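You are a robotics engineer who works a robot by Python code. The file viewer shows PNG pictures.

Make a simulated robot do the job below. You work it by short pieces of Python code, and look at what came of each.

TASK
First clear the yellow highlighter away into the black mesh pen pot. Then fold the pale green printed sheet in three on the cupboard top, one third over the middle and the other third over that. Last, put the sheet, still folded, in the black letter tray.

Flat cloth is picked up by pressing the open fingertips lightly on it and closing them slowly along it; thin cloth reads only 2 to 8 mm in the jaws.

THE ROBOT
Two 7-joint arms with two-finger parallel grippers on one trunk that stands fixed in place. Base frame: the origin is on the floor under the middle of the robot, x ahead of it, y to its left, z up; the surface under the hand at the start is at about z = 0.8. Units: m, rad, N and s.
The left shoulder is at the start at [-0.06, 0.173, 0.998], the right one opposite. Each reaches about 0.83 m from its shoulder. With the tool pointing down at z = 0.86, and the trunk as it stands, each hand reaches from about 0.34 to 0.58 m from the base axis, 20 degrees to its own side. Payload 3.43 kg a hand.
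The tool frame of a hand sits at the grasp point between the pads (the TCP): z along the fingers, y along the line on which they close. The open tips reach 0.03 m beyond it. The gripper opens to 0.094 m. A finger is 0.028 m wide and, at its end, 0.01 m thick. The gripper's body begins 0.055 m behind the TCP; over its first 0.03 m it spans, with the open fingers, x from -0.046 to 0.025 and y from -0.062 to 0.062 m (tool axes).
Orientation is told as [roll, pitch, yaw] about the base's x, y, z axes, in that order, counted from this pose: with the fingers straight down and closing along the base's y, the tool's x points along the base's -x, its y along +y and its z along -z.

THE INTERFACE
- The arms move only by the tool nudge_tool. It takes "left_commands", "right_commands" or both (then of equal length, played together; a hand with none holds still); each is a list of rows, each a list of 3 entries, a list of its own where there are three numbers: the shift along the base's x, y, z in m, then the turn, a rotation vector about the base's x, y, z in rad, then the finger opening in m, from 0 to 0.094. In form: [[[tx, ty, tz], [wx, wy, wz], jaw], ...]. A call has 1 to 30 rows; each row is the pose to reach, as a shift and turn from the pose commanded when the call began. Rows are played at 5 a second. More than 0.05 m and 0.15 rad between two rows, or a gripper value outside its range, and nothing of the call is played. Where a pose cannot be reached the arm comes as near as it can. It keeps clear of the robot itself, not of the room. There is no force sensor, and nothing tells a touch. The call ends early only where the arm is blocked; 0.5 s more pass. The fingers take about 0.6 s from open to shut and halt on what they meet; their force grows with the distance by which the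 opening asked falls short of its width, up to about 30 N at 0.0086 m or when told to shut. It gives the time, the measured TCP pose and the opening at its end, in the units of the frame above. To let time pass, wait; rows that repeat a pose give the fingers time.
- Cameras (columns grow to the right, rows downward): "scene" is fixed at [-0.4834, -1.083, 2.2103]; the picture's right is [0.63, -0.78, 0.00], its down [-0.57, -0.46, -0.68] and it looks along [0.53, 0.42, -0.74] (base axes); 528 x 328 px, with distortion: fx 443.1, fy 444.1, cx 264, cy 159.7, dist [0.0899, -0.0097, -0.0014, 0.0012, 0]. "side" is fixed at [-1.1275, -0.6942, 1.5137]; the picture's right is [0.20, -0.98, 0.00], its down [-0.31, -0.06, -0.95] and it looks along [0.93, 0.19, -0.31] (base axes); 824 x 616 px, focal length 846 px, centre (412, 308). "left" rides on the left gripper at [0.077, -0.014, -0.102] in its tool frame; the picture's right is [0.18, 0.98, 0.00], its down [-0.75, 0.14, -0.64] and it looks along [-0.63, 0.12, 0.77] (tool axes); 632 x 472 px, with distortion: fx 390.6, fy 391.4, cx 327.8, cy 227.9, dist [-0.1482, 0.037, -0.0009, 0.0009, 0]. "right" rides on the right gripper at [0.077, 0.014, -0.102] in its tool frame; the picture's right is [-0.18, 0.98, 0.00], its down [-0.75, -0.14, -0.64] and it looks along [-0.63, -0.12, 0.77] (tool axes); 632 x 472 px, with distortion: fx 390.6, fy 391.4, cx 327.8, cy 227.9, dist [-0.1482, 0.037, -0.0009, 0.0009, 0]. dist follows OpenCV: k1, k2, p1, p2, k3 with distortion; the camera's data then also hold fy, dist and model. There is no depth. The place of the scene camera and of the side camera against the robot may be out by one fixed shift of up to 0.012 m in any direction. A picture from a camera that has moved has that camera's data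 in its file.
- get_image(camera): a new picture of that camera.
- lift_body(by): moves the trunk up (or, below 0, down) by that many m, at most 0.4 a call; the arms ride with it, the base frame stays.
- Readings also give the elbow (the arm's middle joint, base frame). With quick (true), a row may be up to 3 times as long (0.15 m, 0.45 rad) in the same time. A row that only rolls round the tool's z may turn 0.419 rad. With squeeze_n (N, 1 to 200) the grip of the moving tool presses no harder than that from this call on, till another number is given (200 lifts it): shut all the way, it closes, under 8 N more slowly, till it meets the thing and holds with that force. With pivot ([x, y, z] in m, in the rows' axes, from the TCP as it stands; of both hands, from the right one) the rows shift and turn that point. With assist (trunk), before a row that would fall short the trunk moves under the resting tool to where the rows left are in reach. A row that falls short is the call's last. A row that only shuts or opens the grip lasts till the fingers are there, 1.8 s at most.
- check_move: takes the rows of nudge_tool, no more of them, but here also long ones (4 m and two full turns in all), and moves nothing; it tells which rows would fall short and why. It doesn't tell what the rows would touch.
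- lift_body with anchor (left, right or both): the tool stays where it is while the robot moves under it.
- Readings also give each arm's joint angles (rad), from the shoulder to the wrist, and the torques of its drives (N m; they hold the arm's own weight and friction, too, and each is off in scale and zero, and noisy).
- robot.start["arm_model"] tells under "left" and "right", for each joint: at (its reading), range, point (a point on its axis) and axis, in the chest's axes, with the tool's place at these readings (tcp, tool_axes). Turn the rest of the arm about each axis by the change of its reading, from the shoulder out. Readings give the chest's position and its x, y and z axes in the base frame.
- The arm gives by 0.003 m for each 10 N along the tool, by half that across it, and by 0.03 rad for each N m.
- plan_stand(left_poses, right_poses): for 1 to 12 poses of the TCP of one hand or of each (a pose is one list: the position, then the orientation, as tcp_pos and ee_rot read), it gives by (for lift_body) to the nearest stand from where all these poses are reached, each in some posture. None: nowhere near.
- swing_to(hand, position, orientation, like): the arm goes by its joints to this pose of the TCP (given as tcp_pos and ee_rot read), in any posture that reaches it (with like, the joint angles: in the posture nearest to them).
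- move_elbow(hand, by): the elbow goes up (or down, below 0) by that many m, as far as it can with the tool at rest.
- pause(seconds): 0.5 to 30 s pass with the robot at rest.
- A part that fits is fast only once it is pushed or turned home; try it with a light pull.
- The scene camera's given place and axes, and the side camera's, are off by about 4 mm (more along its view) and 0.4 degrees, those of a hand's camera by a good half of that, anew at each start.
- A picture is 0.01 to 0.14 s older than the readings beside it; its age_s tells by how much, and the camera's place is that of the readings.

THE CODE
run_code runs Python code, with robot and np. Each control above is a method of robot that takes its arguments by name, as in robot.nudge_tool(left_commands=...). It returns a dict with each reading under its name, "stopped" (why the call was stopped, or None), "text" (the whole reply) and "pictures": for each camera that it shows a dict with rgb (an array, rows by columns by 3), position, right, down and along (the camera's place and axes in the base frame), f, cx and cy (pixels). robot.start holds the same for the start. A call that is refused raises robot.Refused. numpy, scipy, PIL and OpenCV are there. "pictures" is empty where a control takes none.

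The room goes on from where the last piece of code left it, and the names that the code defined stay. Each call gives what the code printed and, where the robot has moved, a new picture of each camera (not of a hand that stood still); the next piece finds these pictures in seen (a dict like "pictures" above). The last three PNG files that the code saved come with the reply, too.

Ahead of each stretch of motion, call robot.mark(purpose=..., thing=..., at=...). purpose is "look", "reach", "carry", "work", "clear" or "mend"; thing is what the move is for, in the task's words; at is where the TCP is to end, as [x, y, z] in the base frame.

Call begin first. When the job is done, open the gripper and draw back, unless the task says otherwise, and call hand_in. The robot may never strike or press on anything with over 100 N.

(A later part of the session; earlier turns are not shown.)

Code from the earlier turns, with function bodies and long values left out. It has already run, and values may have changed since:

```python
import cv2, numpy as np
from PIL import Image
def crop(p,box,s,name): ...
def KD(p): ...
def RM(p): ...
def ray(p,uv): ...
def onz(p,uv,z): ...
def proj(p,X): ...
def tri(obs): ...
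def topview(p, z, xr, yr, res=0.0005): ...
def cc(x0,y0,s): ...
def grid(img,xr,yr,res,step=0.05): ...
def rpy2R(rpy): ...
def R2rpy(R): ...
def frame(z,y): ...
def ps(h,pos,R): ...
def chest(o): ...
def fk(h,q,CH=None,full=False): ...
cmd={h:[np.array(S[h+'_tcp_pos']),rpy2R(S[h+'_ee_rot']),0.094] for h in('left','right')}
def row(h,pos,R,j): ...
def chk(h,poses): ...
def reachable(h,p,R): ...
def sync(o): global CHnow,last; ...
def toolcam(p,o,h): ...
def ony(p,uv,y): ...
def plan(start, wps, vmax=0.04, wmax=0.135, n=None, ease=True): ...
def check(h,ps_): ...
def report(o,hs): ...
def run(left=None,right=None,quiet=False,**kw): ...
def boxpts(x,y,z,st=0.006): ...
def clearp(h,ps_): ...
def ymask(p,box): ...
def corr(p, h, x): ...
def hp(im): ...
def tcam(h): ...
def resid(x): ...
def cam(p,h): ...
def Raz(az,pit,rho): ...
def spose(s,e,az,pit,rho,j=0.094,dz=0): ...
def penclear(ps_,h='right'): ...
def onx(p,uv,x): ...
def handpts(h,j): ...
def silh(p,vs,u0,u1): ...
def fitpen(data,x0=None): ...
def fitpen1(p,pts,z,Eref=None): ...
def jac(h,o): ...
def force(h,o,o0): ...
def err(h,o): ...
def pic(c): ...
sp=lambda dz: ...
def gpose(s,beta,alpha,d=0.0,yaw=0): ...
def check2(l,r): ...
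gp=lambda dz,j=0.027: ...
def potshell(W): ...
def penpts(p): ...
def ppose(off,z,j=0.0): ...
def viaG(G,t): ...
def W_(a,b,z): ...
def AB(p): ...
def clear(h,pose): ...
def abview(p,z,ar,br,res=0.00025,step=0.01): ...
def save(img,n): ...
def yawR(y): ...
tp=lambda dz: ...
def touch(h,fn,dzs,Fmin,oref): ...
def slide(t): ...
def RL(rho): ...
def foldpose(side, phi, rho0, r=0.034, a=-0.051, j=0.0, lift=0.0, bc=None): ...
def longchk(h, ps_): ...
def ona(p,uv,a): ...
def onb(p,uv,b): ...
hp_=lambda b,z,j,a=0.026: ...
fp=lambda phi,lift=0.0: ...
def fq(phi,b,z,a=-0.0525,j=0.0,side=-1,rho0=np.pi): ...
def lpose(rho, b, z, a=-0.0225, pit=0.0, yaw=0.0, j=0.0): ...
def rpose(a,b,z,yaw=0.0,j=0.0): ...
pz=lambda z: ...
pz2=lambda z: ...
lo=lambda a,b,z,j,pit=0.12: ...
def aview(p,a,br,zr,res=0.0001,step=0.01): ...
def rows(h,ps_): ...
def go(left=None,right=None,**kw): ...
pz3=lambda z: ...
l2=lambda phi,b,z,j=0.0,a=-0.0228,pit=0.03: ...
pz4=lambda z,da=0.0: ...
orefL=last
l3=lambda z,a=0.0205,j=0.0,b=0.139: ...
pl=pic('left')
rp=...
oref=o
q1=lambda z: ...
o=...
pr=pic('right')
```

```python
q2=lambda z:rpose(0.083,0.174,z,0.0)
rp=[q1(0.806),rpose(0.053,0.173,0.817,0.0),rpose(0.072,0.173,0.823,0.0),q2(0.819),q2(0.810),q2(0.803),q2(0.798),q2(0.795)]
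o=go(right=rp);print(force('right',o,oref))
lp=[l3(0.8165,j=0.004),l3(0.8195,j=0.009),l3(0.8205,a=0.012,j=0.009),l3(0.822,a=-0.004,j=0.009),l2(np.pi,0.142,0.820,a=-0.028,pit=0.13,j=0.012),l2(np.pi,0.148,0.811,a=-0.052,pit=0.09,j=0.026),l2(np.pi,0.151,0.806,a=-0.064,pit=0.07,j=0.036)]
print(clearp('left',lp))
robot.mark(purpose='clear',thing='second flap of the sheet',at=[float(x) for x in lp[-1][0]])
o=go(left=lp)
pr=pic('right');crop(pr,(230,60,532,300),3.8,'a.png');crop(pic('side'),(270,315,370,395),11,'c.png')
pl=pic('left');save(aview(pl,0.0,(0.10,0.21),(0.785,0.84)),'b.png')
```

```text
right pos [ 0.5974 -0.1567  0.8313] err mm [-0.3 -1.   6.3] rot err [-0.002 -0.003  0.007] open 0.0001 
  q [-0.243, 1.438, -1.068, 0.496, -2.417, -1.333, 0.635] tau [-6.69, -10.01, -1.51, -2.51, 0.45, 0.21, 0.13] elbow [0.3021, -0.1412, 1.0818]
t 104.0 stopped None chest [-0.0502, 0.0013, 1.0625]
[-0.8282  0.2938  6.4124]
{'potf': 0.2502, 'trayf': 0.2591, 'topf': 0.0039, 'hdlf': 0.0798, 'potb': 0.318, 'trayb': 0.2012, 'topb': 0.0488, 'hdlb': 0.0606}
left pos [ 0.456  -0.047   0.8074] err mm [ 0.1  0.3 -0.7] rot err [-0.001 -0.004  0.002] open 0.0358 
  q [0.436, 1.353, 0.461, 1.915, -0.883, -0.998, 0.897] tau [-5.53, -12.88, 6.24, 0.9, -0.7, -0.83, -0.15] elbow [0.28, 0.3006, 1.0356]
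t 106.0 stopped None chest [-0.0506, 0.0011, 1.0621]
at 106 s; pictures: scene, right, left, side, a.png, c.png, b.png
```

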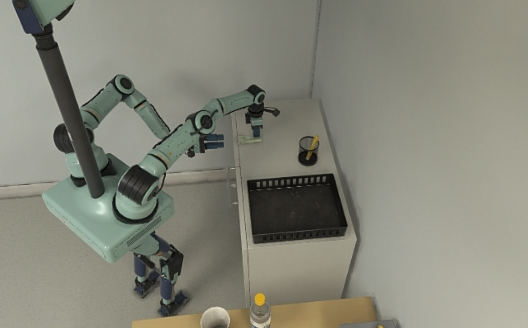

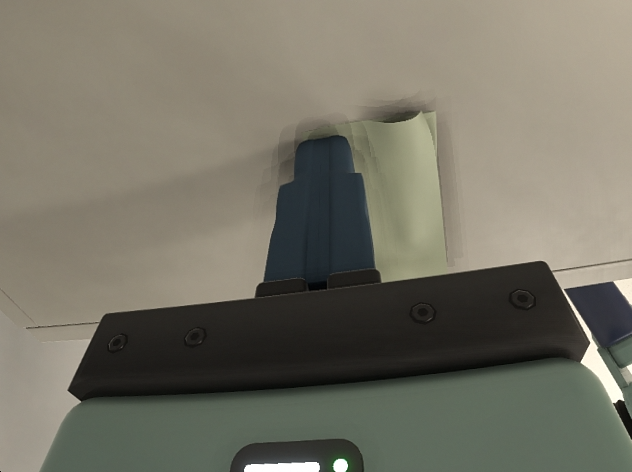

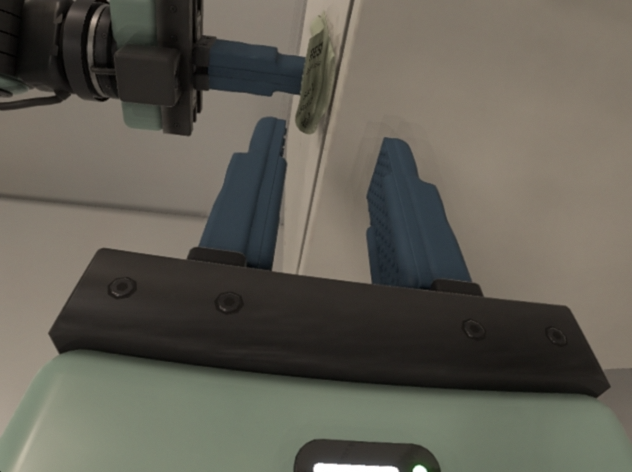

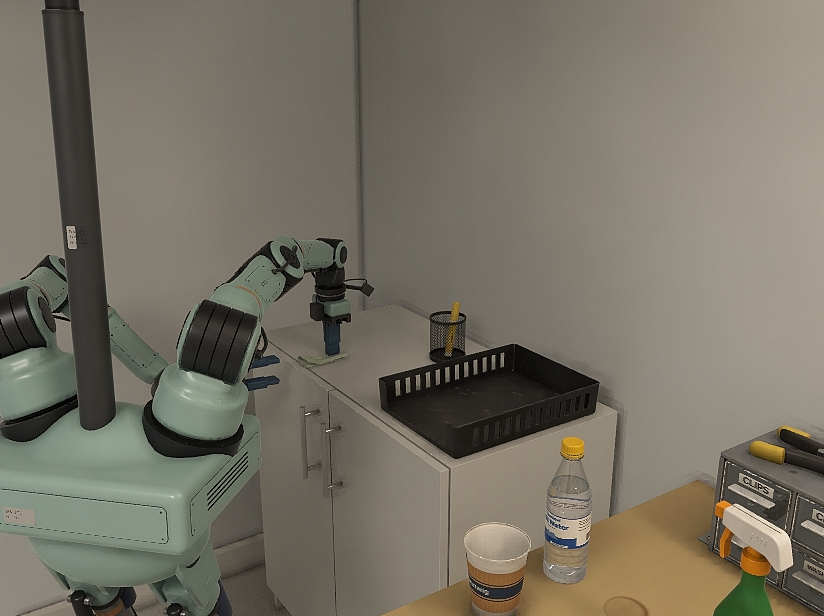

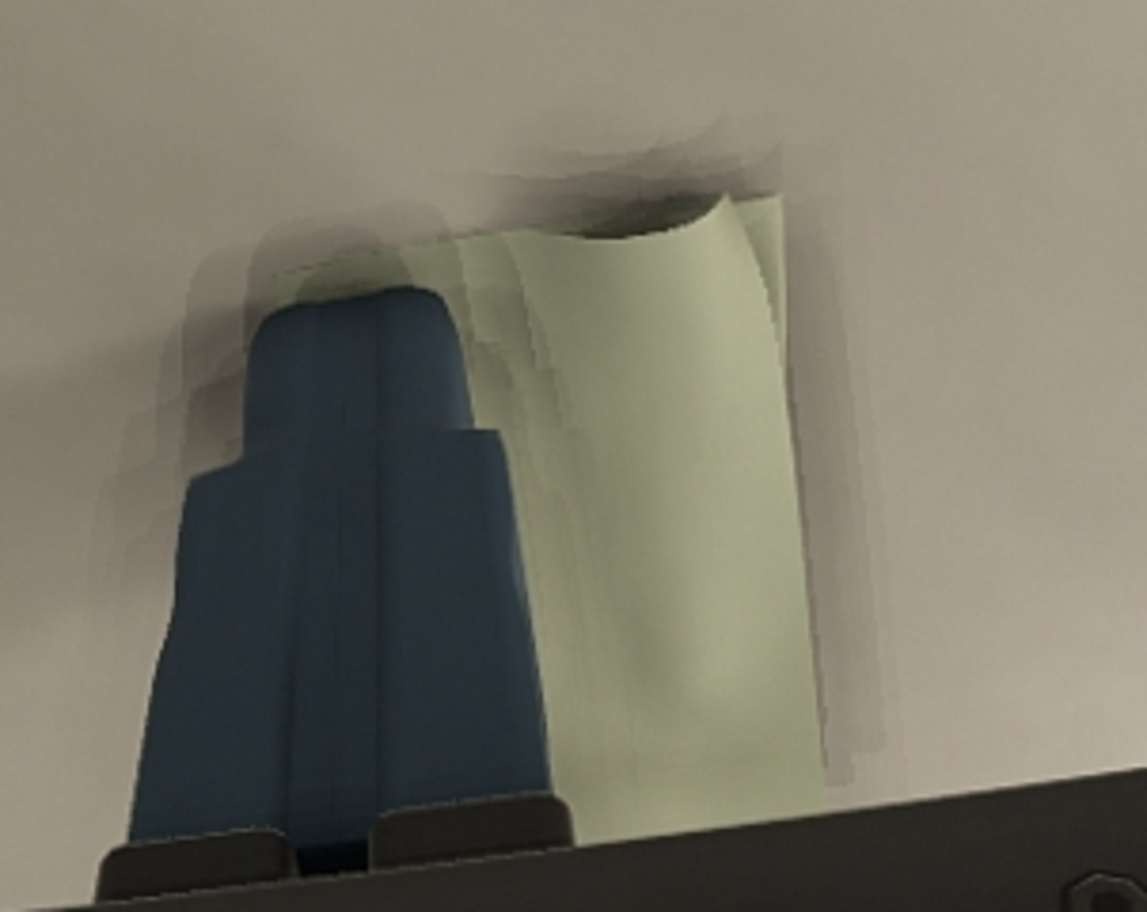

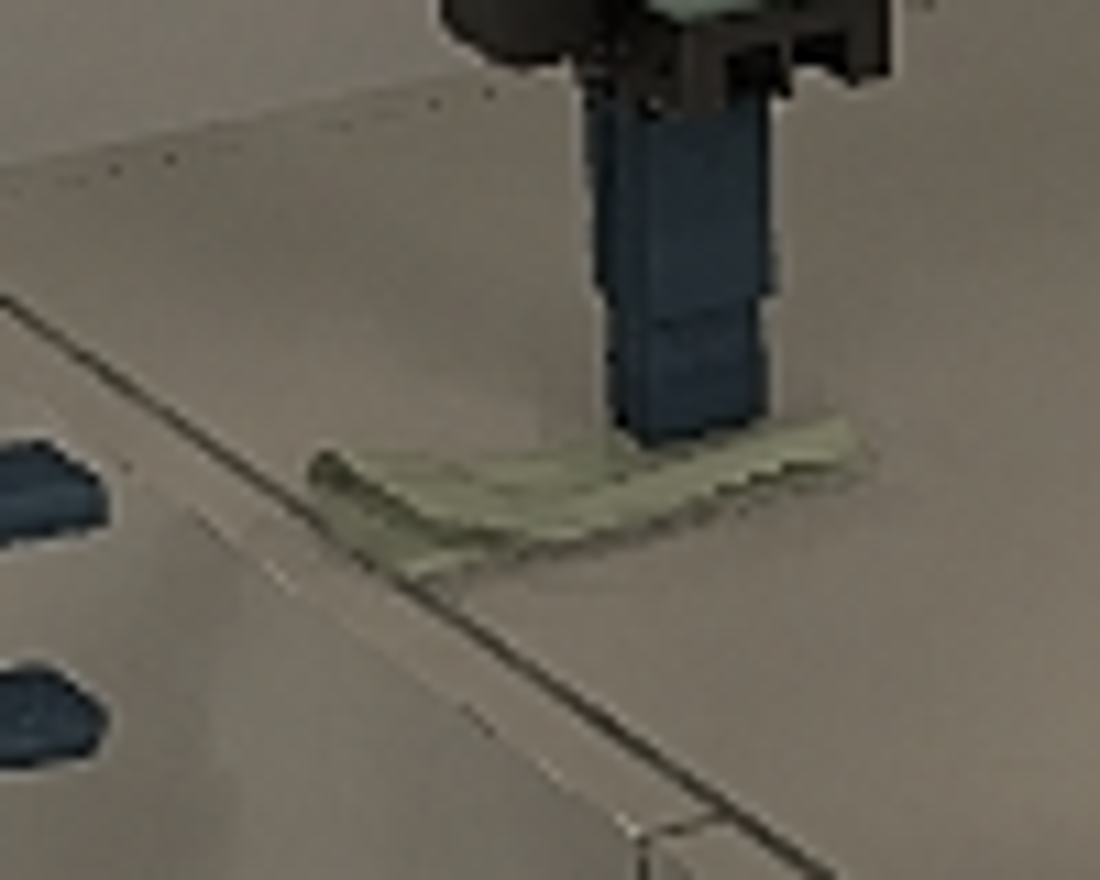

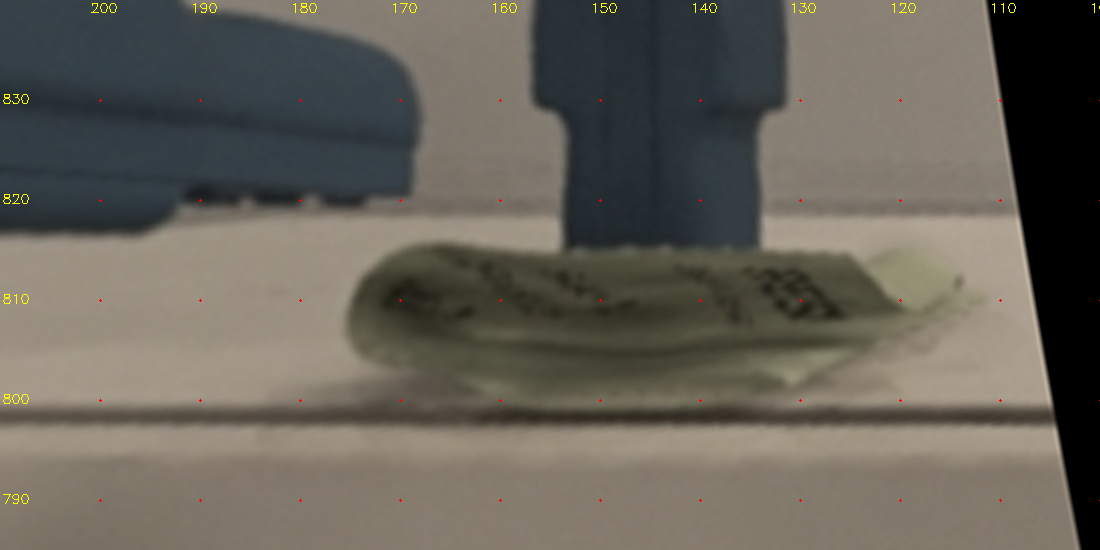

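```python
q3=lambda z:rpose(0.016,0.1735,z,0.0)
robot.mark(purpose='work',thing='crease the front end of the second fold',at=[float(x) for x in q3(0.803)[0]])
rp=[q2(0.806),rpose(0.074,0.174,0.820,0.0),rpose(0.050,0.173,0.828,0.0),rpose(0.026,0.172,0.829,0.0),rpose(0.017,0.1715,0.822,0.0),rpose(0.016,0.172,0.813,0.0),q3(0.806),q3(0.800),q3(0.796),q3(0.7945)]
o=go(right=rp);print(force('right',o,oref))
pl=pic('left');save(aview(pl,0.0,(0.10,0.21),(0.785,0.84)),'b.png')
rp=[q3(0.806),rpose(0.022,0.171,0.820,0.0,0.0),rpose(0.040,0.161,0.831,0.0,0.02),rpose(0.060,0.153,0.834,0.0,0.038),rpose(0.066,0.152,0.834,0.0,0.038)]
o=go(right=rp);oref=o
pr=pic('right');save(abview(pr,0.803,(-0.02,0.12),(0.09,0.22),0.00014),'a.png')
pl=pic('left');save(np.vstack([np.array(Image.open('b.png')),aview(pl,0.0,(0.10,0.21),(0.785,0.84))]),'b.png');crop(pic('side'),(270,315,370,395),11,'c.png')
```

```text
right pos [ 0.5506 -0.1088  0.8308] err mm [ 0.6 -0.2  6.3] rot err [-0.002 -0.003  0.007] open 0.0001 
  q [-0.531, 1.318, -1.031, 1.026, -2.429, -1.103, 0.55] tau [-5.34, -8.08, -1.92, -1.85, 0.37, 0.11, 0.17] elbow [0.2731, -0.0697, 1.1466]
t 108.1 stopped None chest [-0.0505, 0.0008, 1.0633]
[-1.2952  1.4072 11.0505]
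right pos [ 0.5703 -0.1591  0.8642] err mm [0.2 0.1 0.2] rot err [-0.002 -0.002  0.005] open 0.0383 
  q [-0.417, 1.279, -1.063, 0.876, -2.452, -1.229, 0.52] tau [-8.02, -12.69, -3.62, -4.29, 0.24, -0.18, 0.2] elbow [0.2852, -0.1068, 1.1466]
t 109.6 stopped None chest [-0.0502, -0.0003, 1.0629]
at 110 s; pictures: scene, right, side, a.png, b.png, c.png
```

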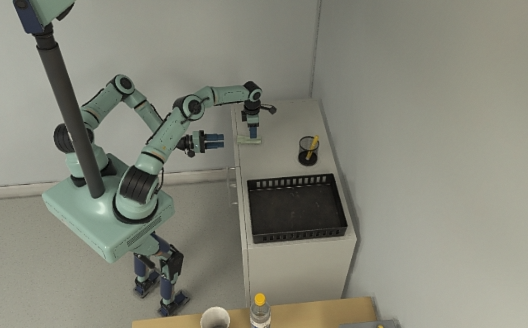

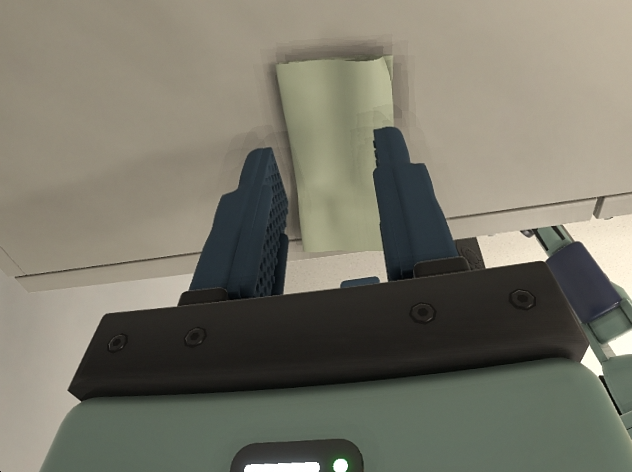

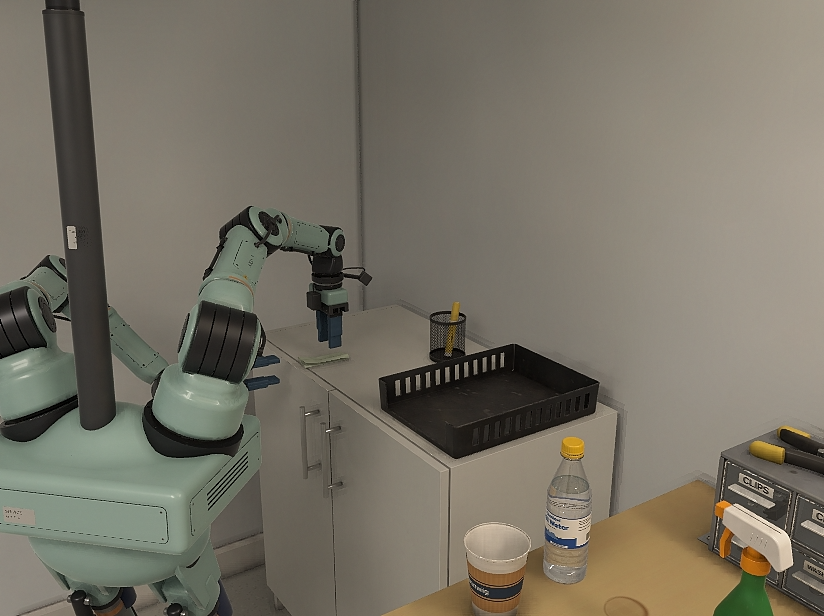

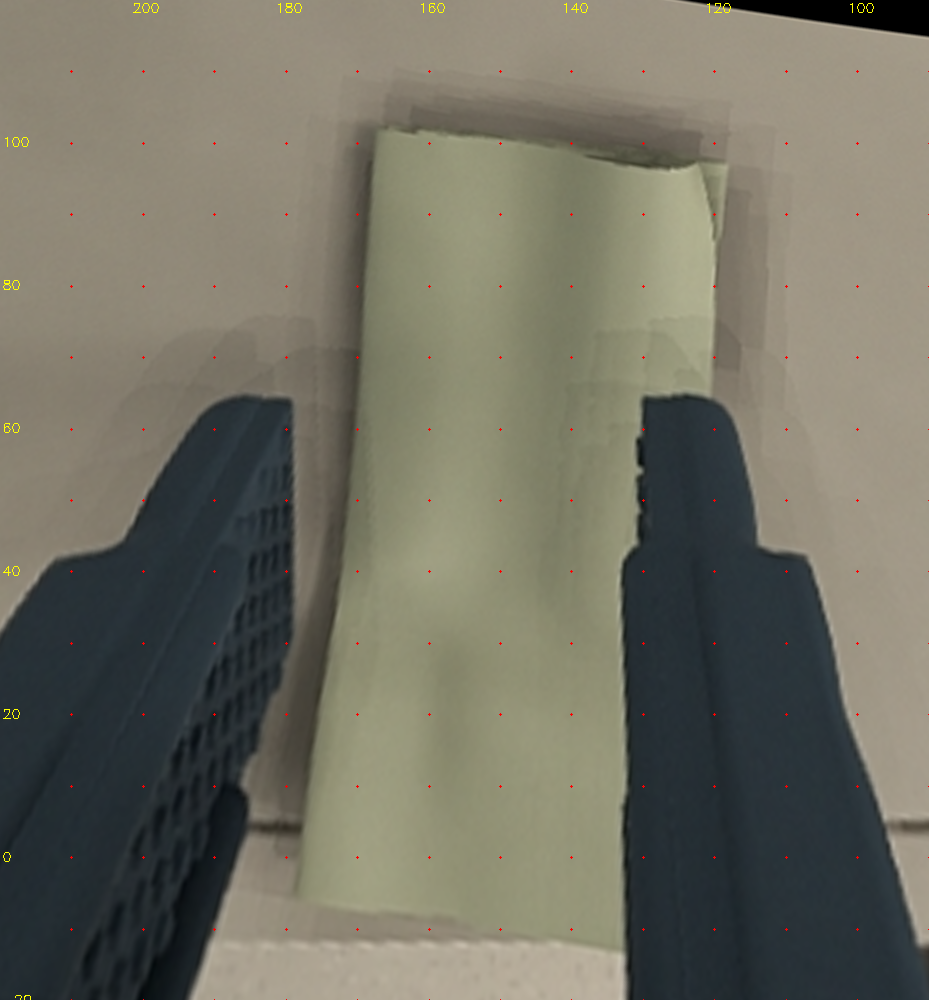

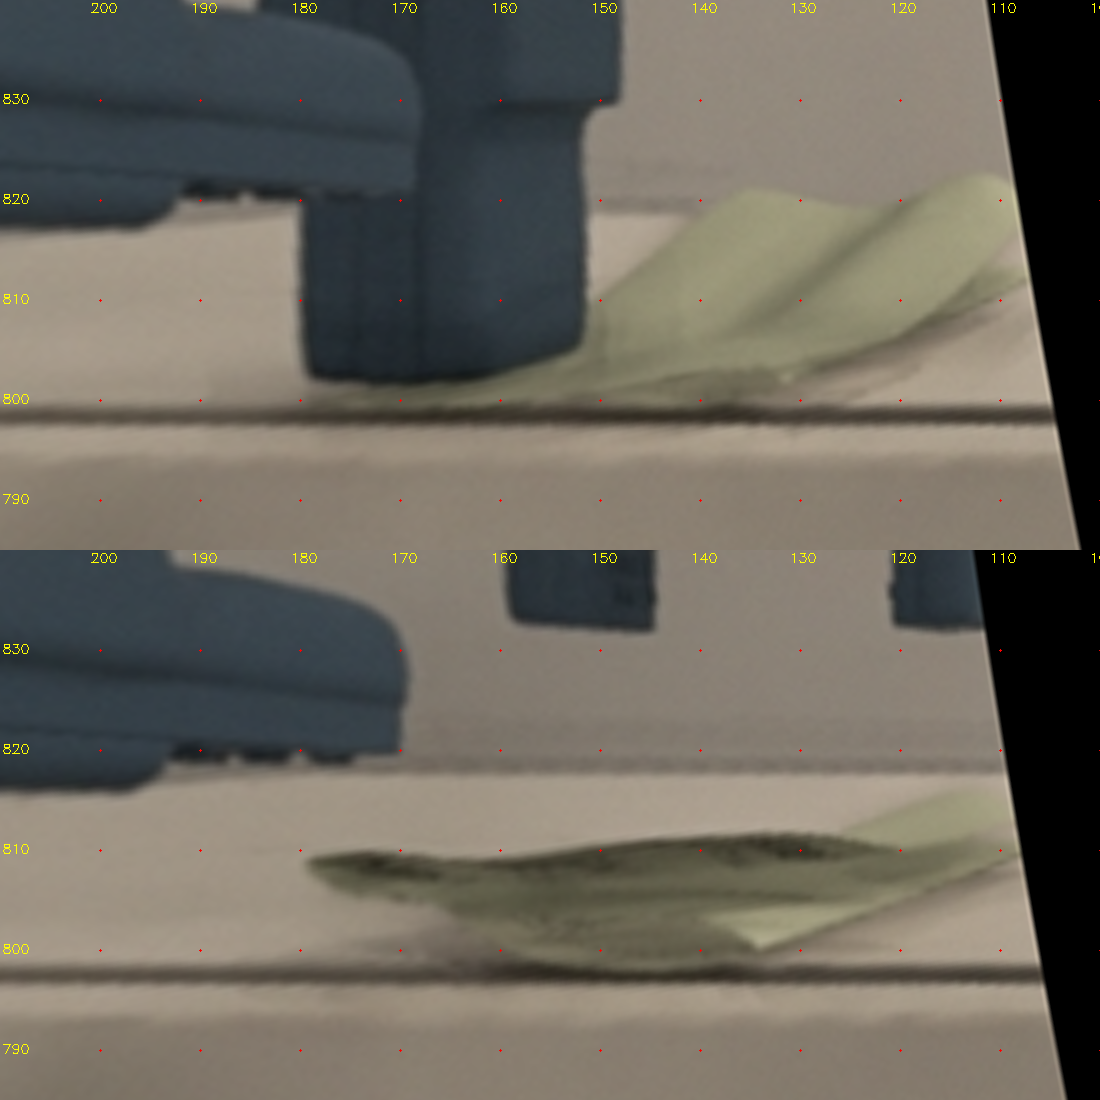

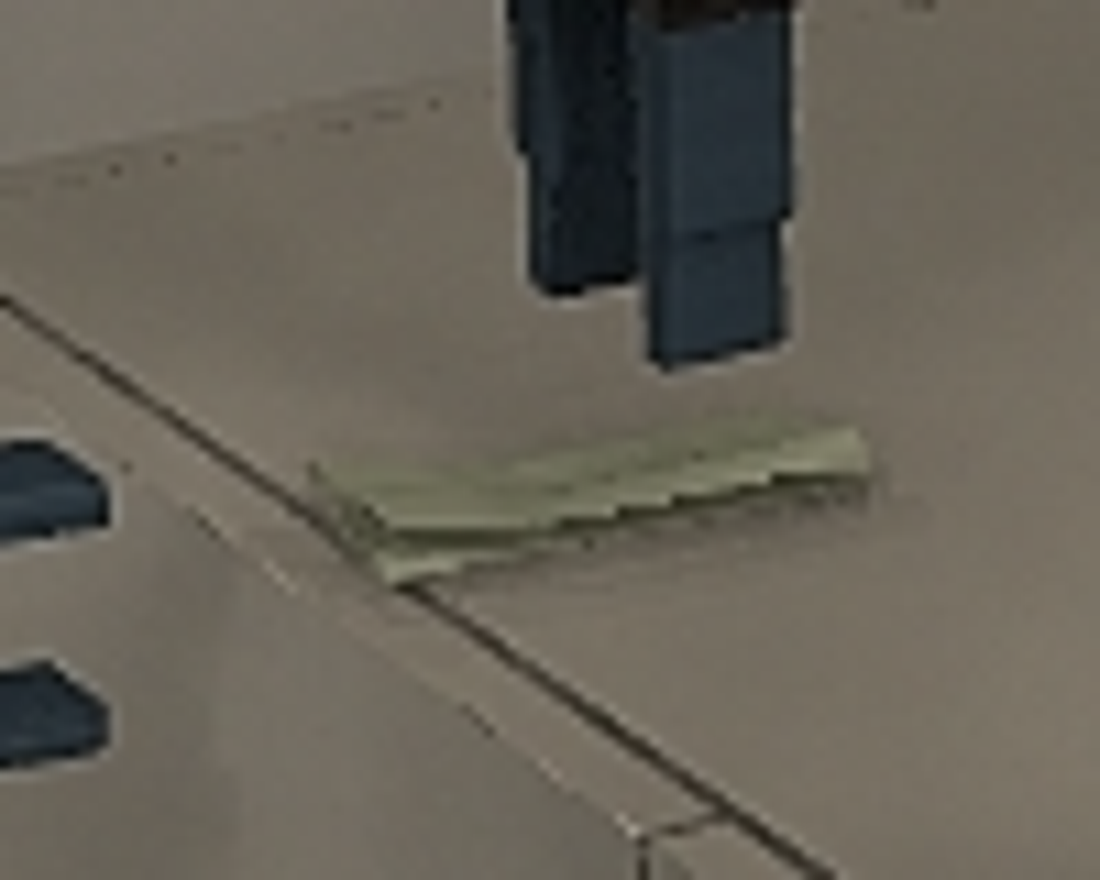

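```python
o=robot.pause(seconds=1.5);sync(o)
pl=pic('left');save(aview(pl,0.0,(0.10,0.21),(0.785,0.84)),'b.png')
ang=np.radians(-5.2)
s0=lambda z:rpose(0.064,0.1458,z,ang,0.034)
robot.mark(purpose='work',thing='folded sheet: press both creases and slide it to the edge',at=[float(x) for x in rpose(0.021,0.151,0.802)[0]])
o=go(right=[rpose(0.065,0.149,0.826,ang*0.5,0.034),s0(0.816),s0(0.808),s0(0.801),s0(0.796),s0(0.7945)]);print(force('right',o,oref))
pr=pic('right');save(abview(pr,0.803,(-0.02,0.12),(0.09,0.22),0.00014),'a.png')
```

```text
right pos [ 0.5645 -0.1623  0.8304] err mm [ 0.1 -0.1  5.9] rot err [-0.002 -0.006  0.005] open 0.0344 
  q [-0.414, 1.319, -1.059, 0.935, -2.41, -1.148, 0.574] tau [-5.61, -8.39, -1.74, -2.61, 0.44, 0.19, 0.12] elbow [0.288, -0.1031, 1.1317]
t 112.4 stopped None chest [-0.0508, -0.0004, 1.0629]
[-1.7317  0.2722  9.7573]
at 112 s; pictures: scene, right, side, b.png, a.png
```

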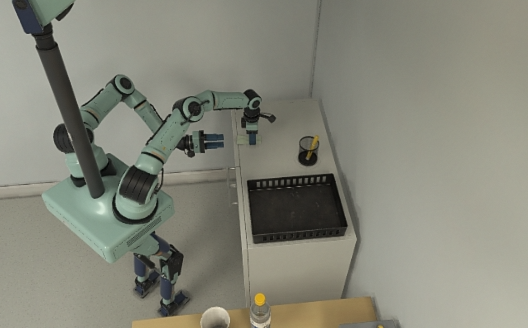

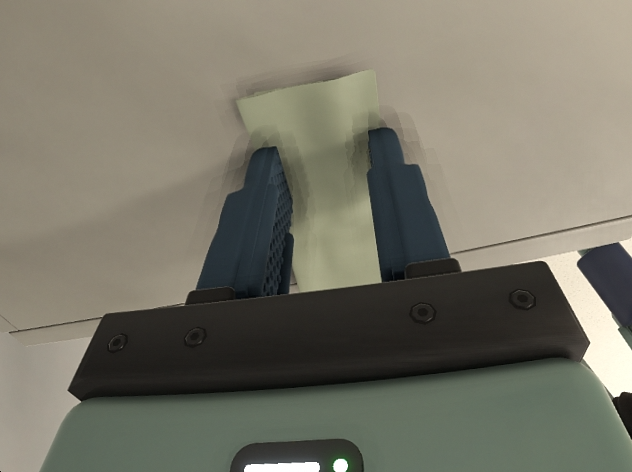

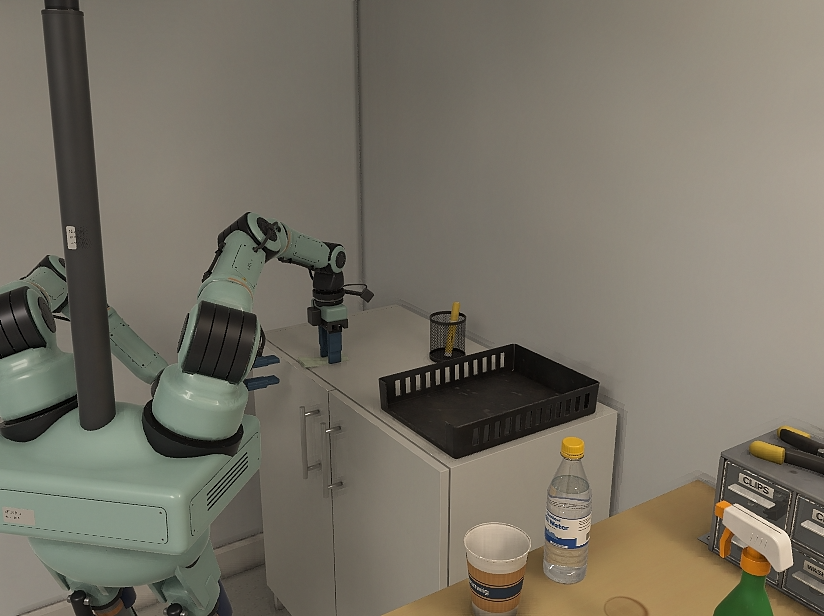

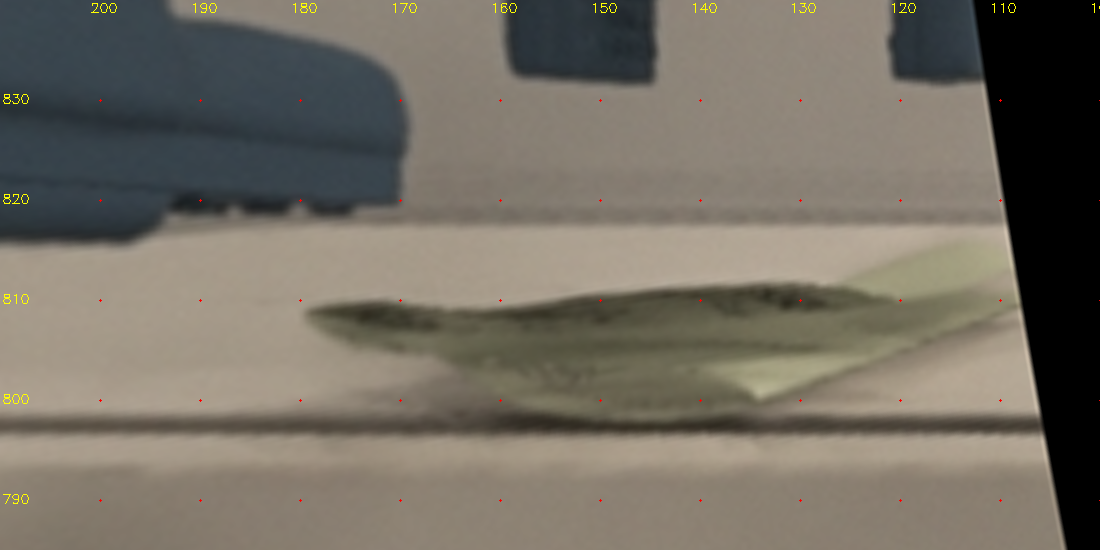

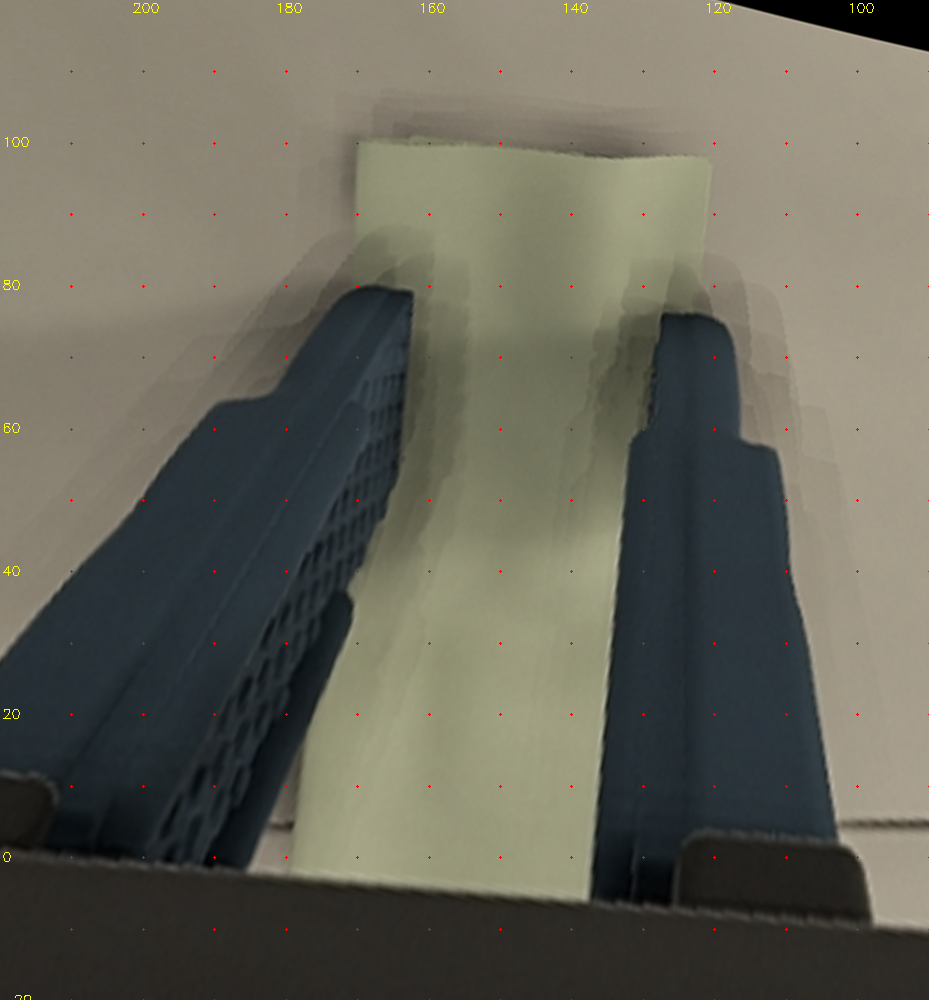

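```python
pl=pic('left');pr=pic('right');psd=pic('side');psc=pic('scene')
save(np.hstack([pl['rgb'],pr['rgb']]),'a.png')
save(psd['rgb'],'b.png')
crop(psc,(0,0,528,328),2,'c.png')
```

```text
at 112 s; pictures: a.png, b.png, c.png
```

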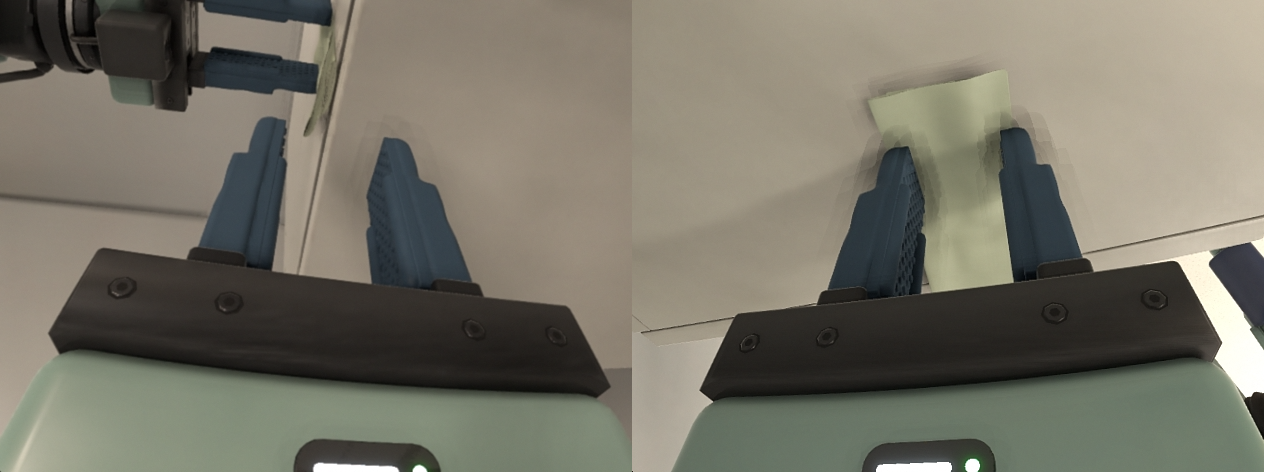

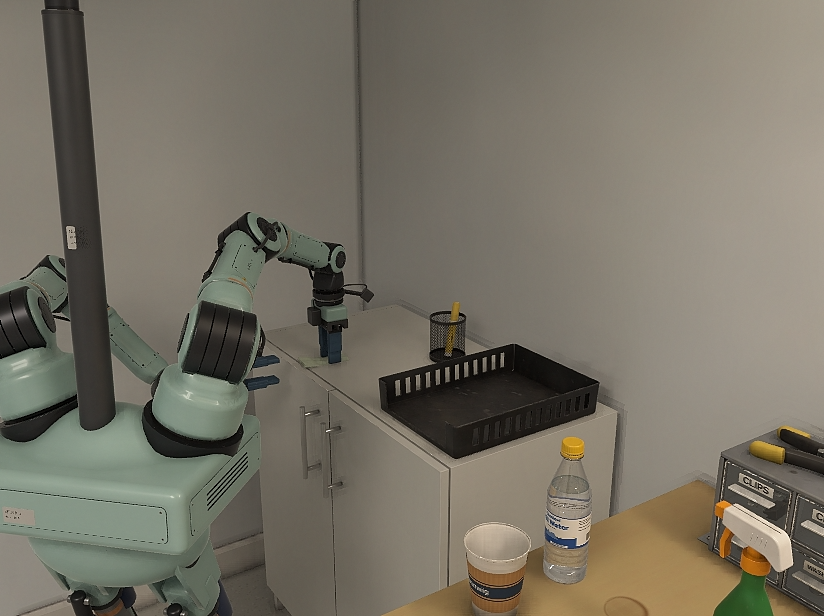

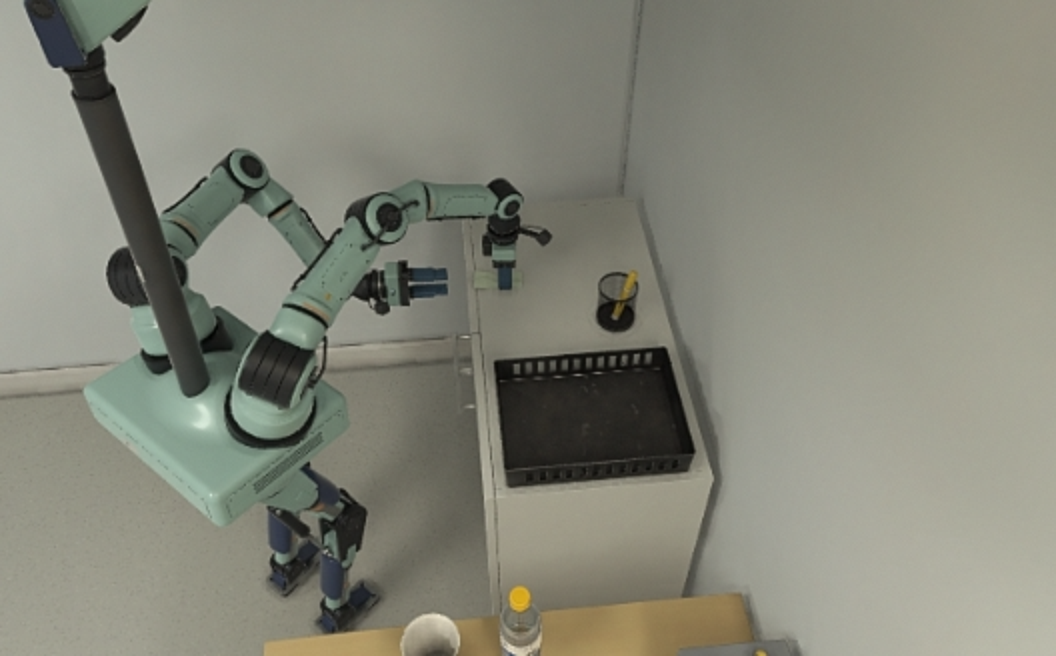

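```python
w=[rpose(0.062,0.146,0.7965,ang,0.034),rpose(0.021,0.151,0.7968,0.0,0.034)]
ps_=plan(tuple(cmd['right']),w,vmax=0.008)
print(len(ps_),check('right',ps_))
robot.mark(purpose='work',thing='pale green printed sheet',at=[float(x) for x in w[-1][0]])
o=go(right=ps_)
pl=pic('left');pr=pic('right')
save(np.hstack([pl['rgb'],pr['rgb']]),'a.png')
save(np.hstack([abview(pr,0.802,(-0.06,0.11),(0.09,0.21)),abview(pl,0.802,(-0.06,0.11),(0.09,0.21))]),'b.png')
crop(pl,(200,0,460,260),3.5,'c.png')
```

```text
8 every row is in reach
right pos [ 0.5398 -0.1298  0.8319] err mm [ 2.2 -1.7  5.1] rot err [-0.003 -0.007 -0.002] open 0.0344 
  q [-0.546, 1.278, -1.044, 1.136, -2.41, -1.054, 0.482] tau [-7.76, -8.97, -1.38, -2.16, 0.58, -0.46, 0.17] elbow [0.2721, -0.0686, 1.1643]
t 114.3 stopped None chest [-0.0505, -0.0006, 1.0628]
at 114 s; pictures: scene, right, side, a.png, b.png, c.png
```

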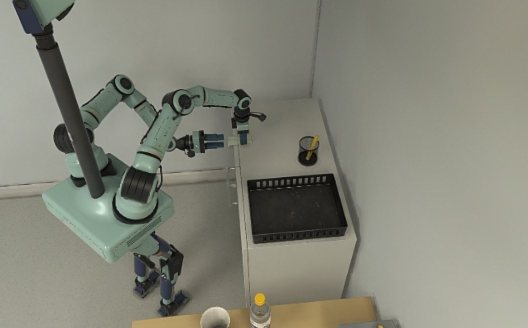

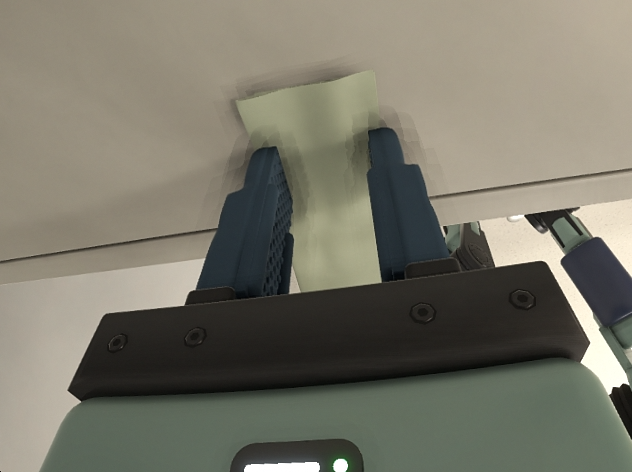

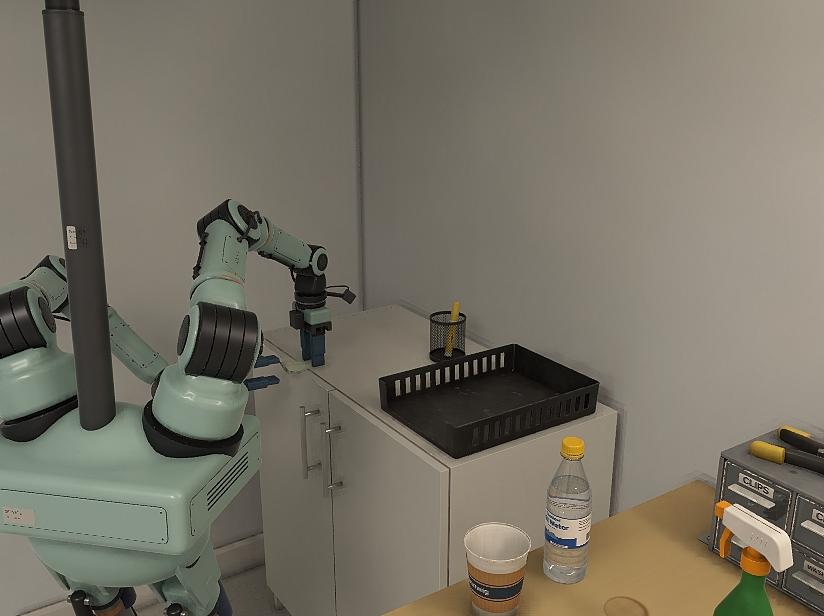

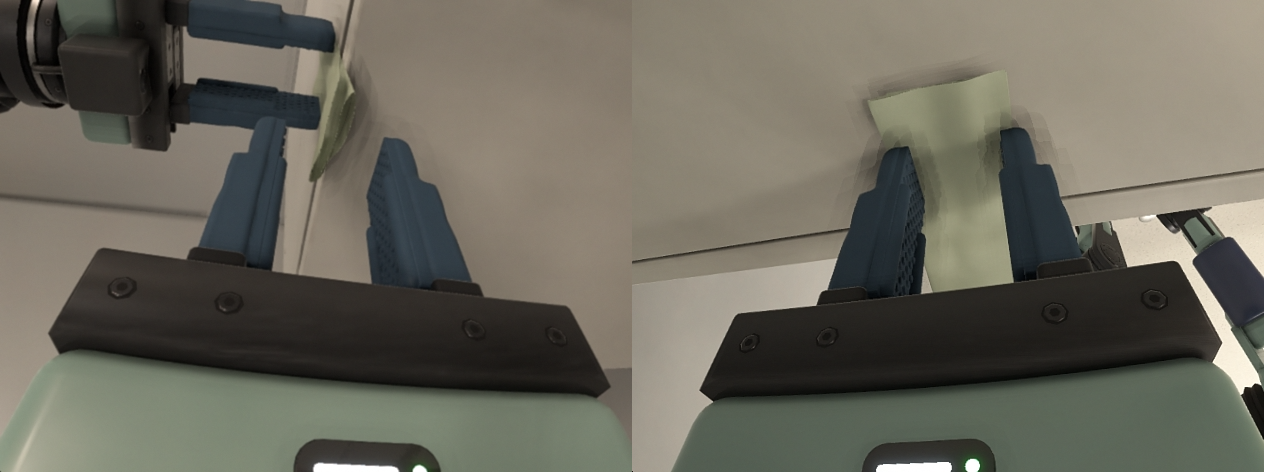

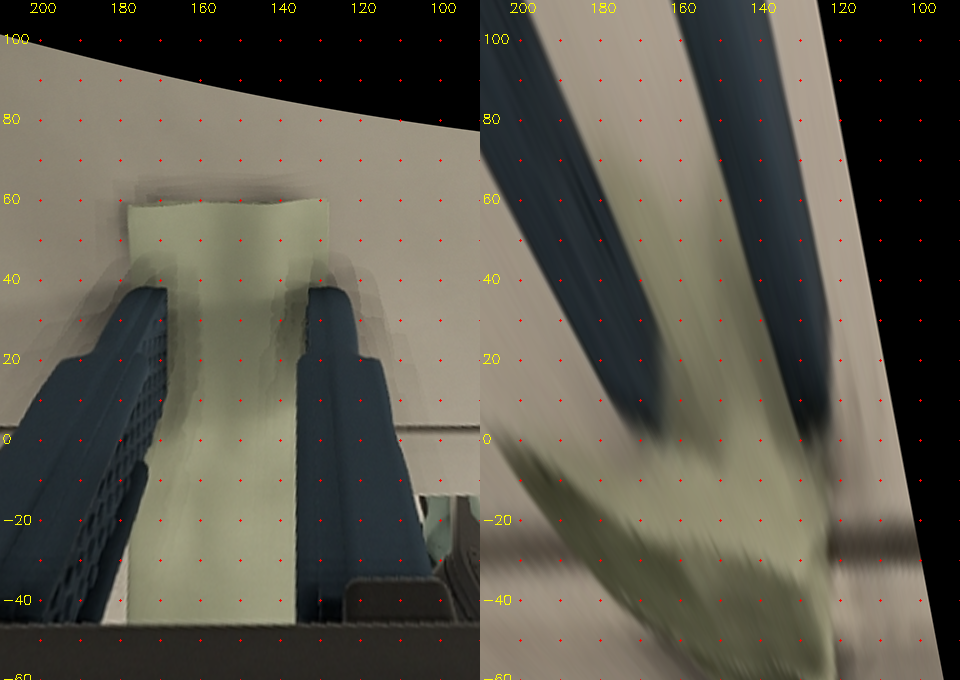

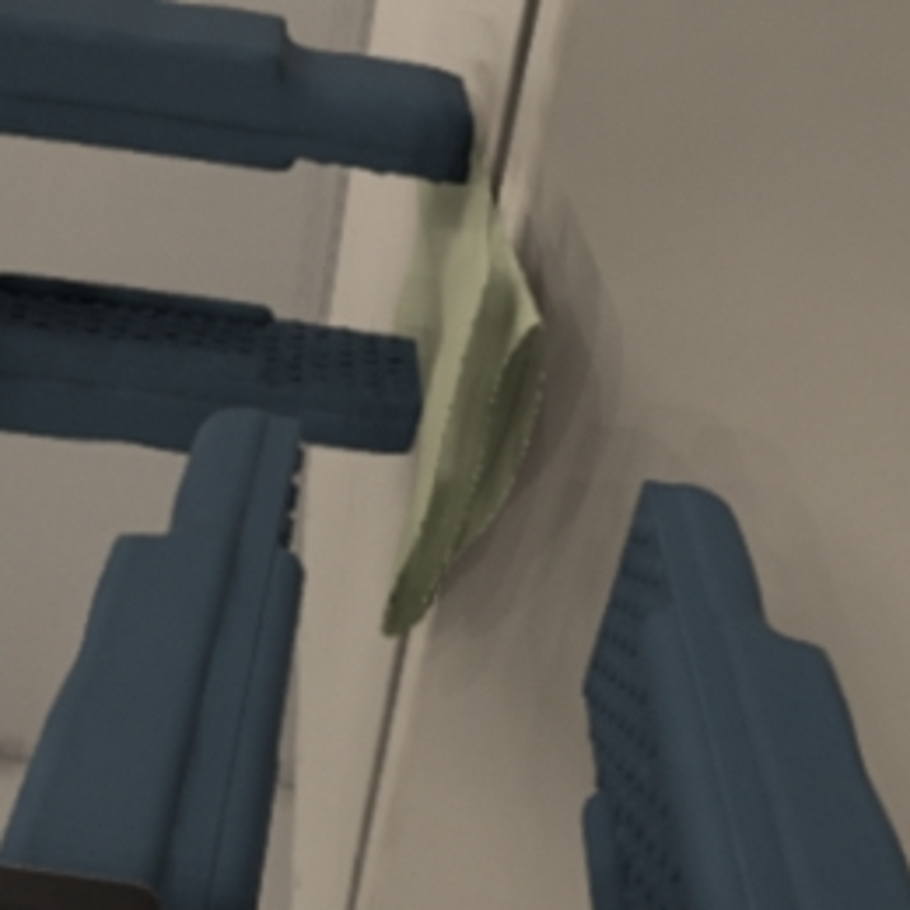

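```python
save(aview(pl,-0.044,(0.11,0.20),(0.775,0.83)),'a.png')
g=l2(np.pi,0.153,0.8015,a=-0.0235,pit=0.05,j=0.0)
rp=(np.array([0.15,-0.60,1.18]),cmd['right'][1],0.034)
for pit in (0.45,0.55,0.65):
  for yaw in (0.0,-0.15,-0.3):
    for (a,b) in ((0.13,-0.24),):
        p=lpose(np.pi,b,0.85,a=a,pit=pit,yaw=yaw)
        up=lpose(np.pi,0.153,0.90,a=0.0,pit=0.25,yaw=0)
        mid=lpose(np.pi,-0.10,0.93,a=0.08,pit=pit,yaw=yaw)
        L=plan(tuple(cmd['left']),[g,up,mid,p],n=20)
        R=plan(tuple(cmd['right']),[(W_(0.05,0.1,0.95),cmd['right'][1],0.034),rp],n=14)
        print(pit,yaw,a,b,len(L),len(R),check2(L,R)[:300])
```

```text
0.45 0.0 0.13 -0.24 20 21 every row is in reach
0.45 -0.15 0.13 -0.24 20 21 every row is in reach
0.45 -0.3 0.13 -0.24 20 21 every row is in reach
0.55 0.0 0.13 -0.24 20 21 every row is in reach
0.55 -0.15 0.13 -0.24 20 21 every row is in reach
0.55 -0.3 0.13 -0.24 20 21 every row is in reach
0.65 0.0 0.13 -0.24 20 21 every row is in reach
0.65 -0.15 0.13 -0.24 20 21 every row is in reach
0.65 -0.3 0.13 -0.24 20 21 every row is in reach
at 114 s; pictures: scene, side, a.png
```

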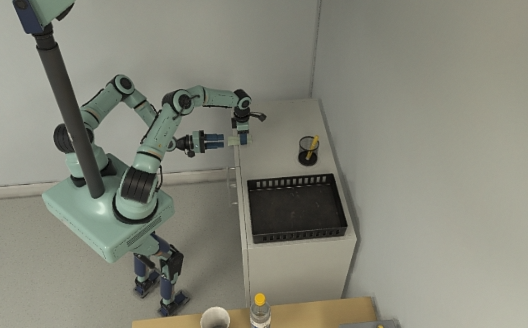

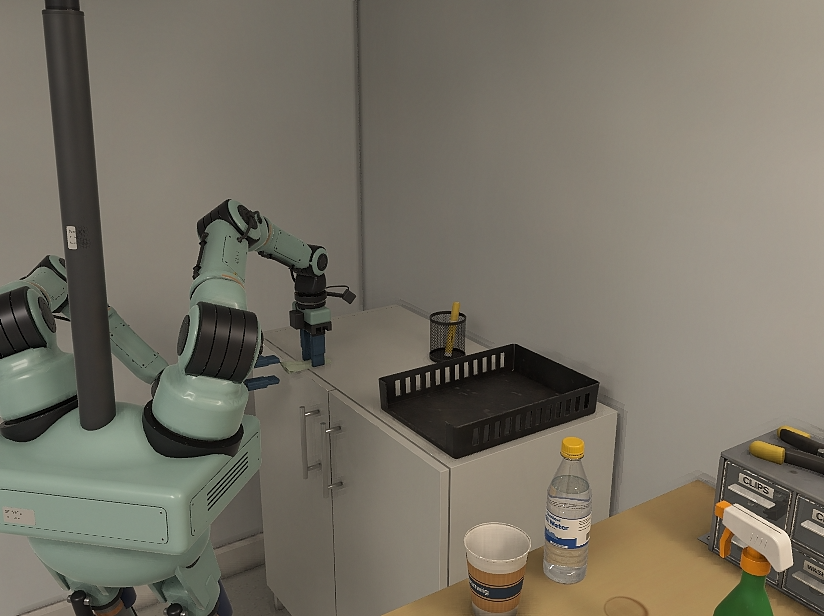

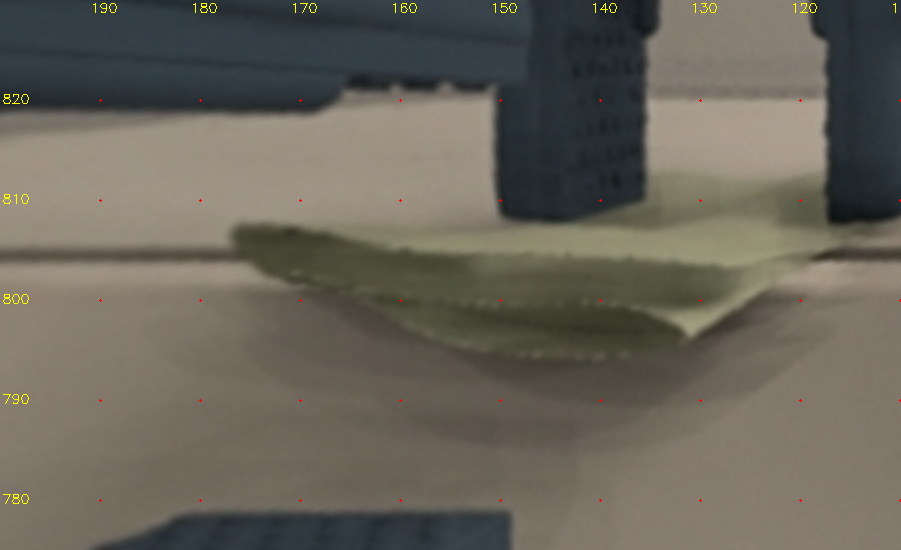

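```python
g0=l2(np.pi,0.152,0.8018,a=-0.046,pit=0.06,j=0.034)
g1=l2(np.pi,0.152,0.8018,a=-0.0235,pit=0.05,j=0.028)
ps_=plan(tuple(cmd['left']),[g0,g1],vmax=0.012)
ps_+=[(g1[0],g1[1],j) for j in (0.018,0.009,0.0,0.0)]
robot.mark(purpose='reach',thing='pale green printed sheet',at=[float(x) for x in g1[0]])
o=go(left=ps_,squeeze_n=15)
pl=pic('left');pr=pic('right')
save(np.hstack([pl['rgb'],pr['rgb']]),'a.png')
crop(pl,(200,0,460,300),3,'c.png')
```

```text
left pos [ 0.4859 -0.0748  0.8004] err mm [ 0.7  0.4 -2.9] rot err [-0.001 -0.004 -0.001] open 0.0017 
  q [0.37, 1.421, 0.49, 1.761, -0.88, -0.949, 0.937] tau [-6.3, -13.23, 6.43, 0.68, -0.71, -0.75, -0.11] elbow [0.282, 0.2745, 1.0202]
t 117.8 stopped None chest [-0.0504, -0.0006, 1.0628]
at 118 s; pictures: scene, left, side, a.png, c.png
```

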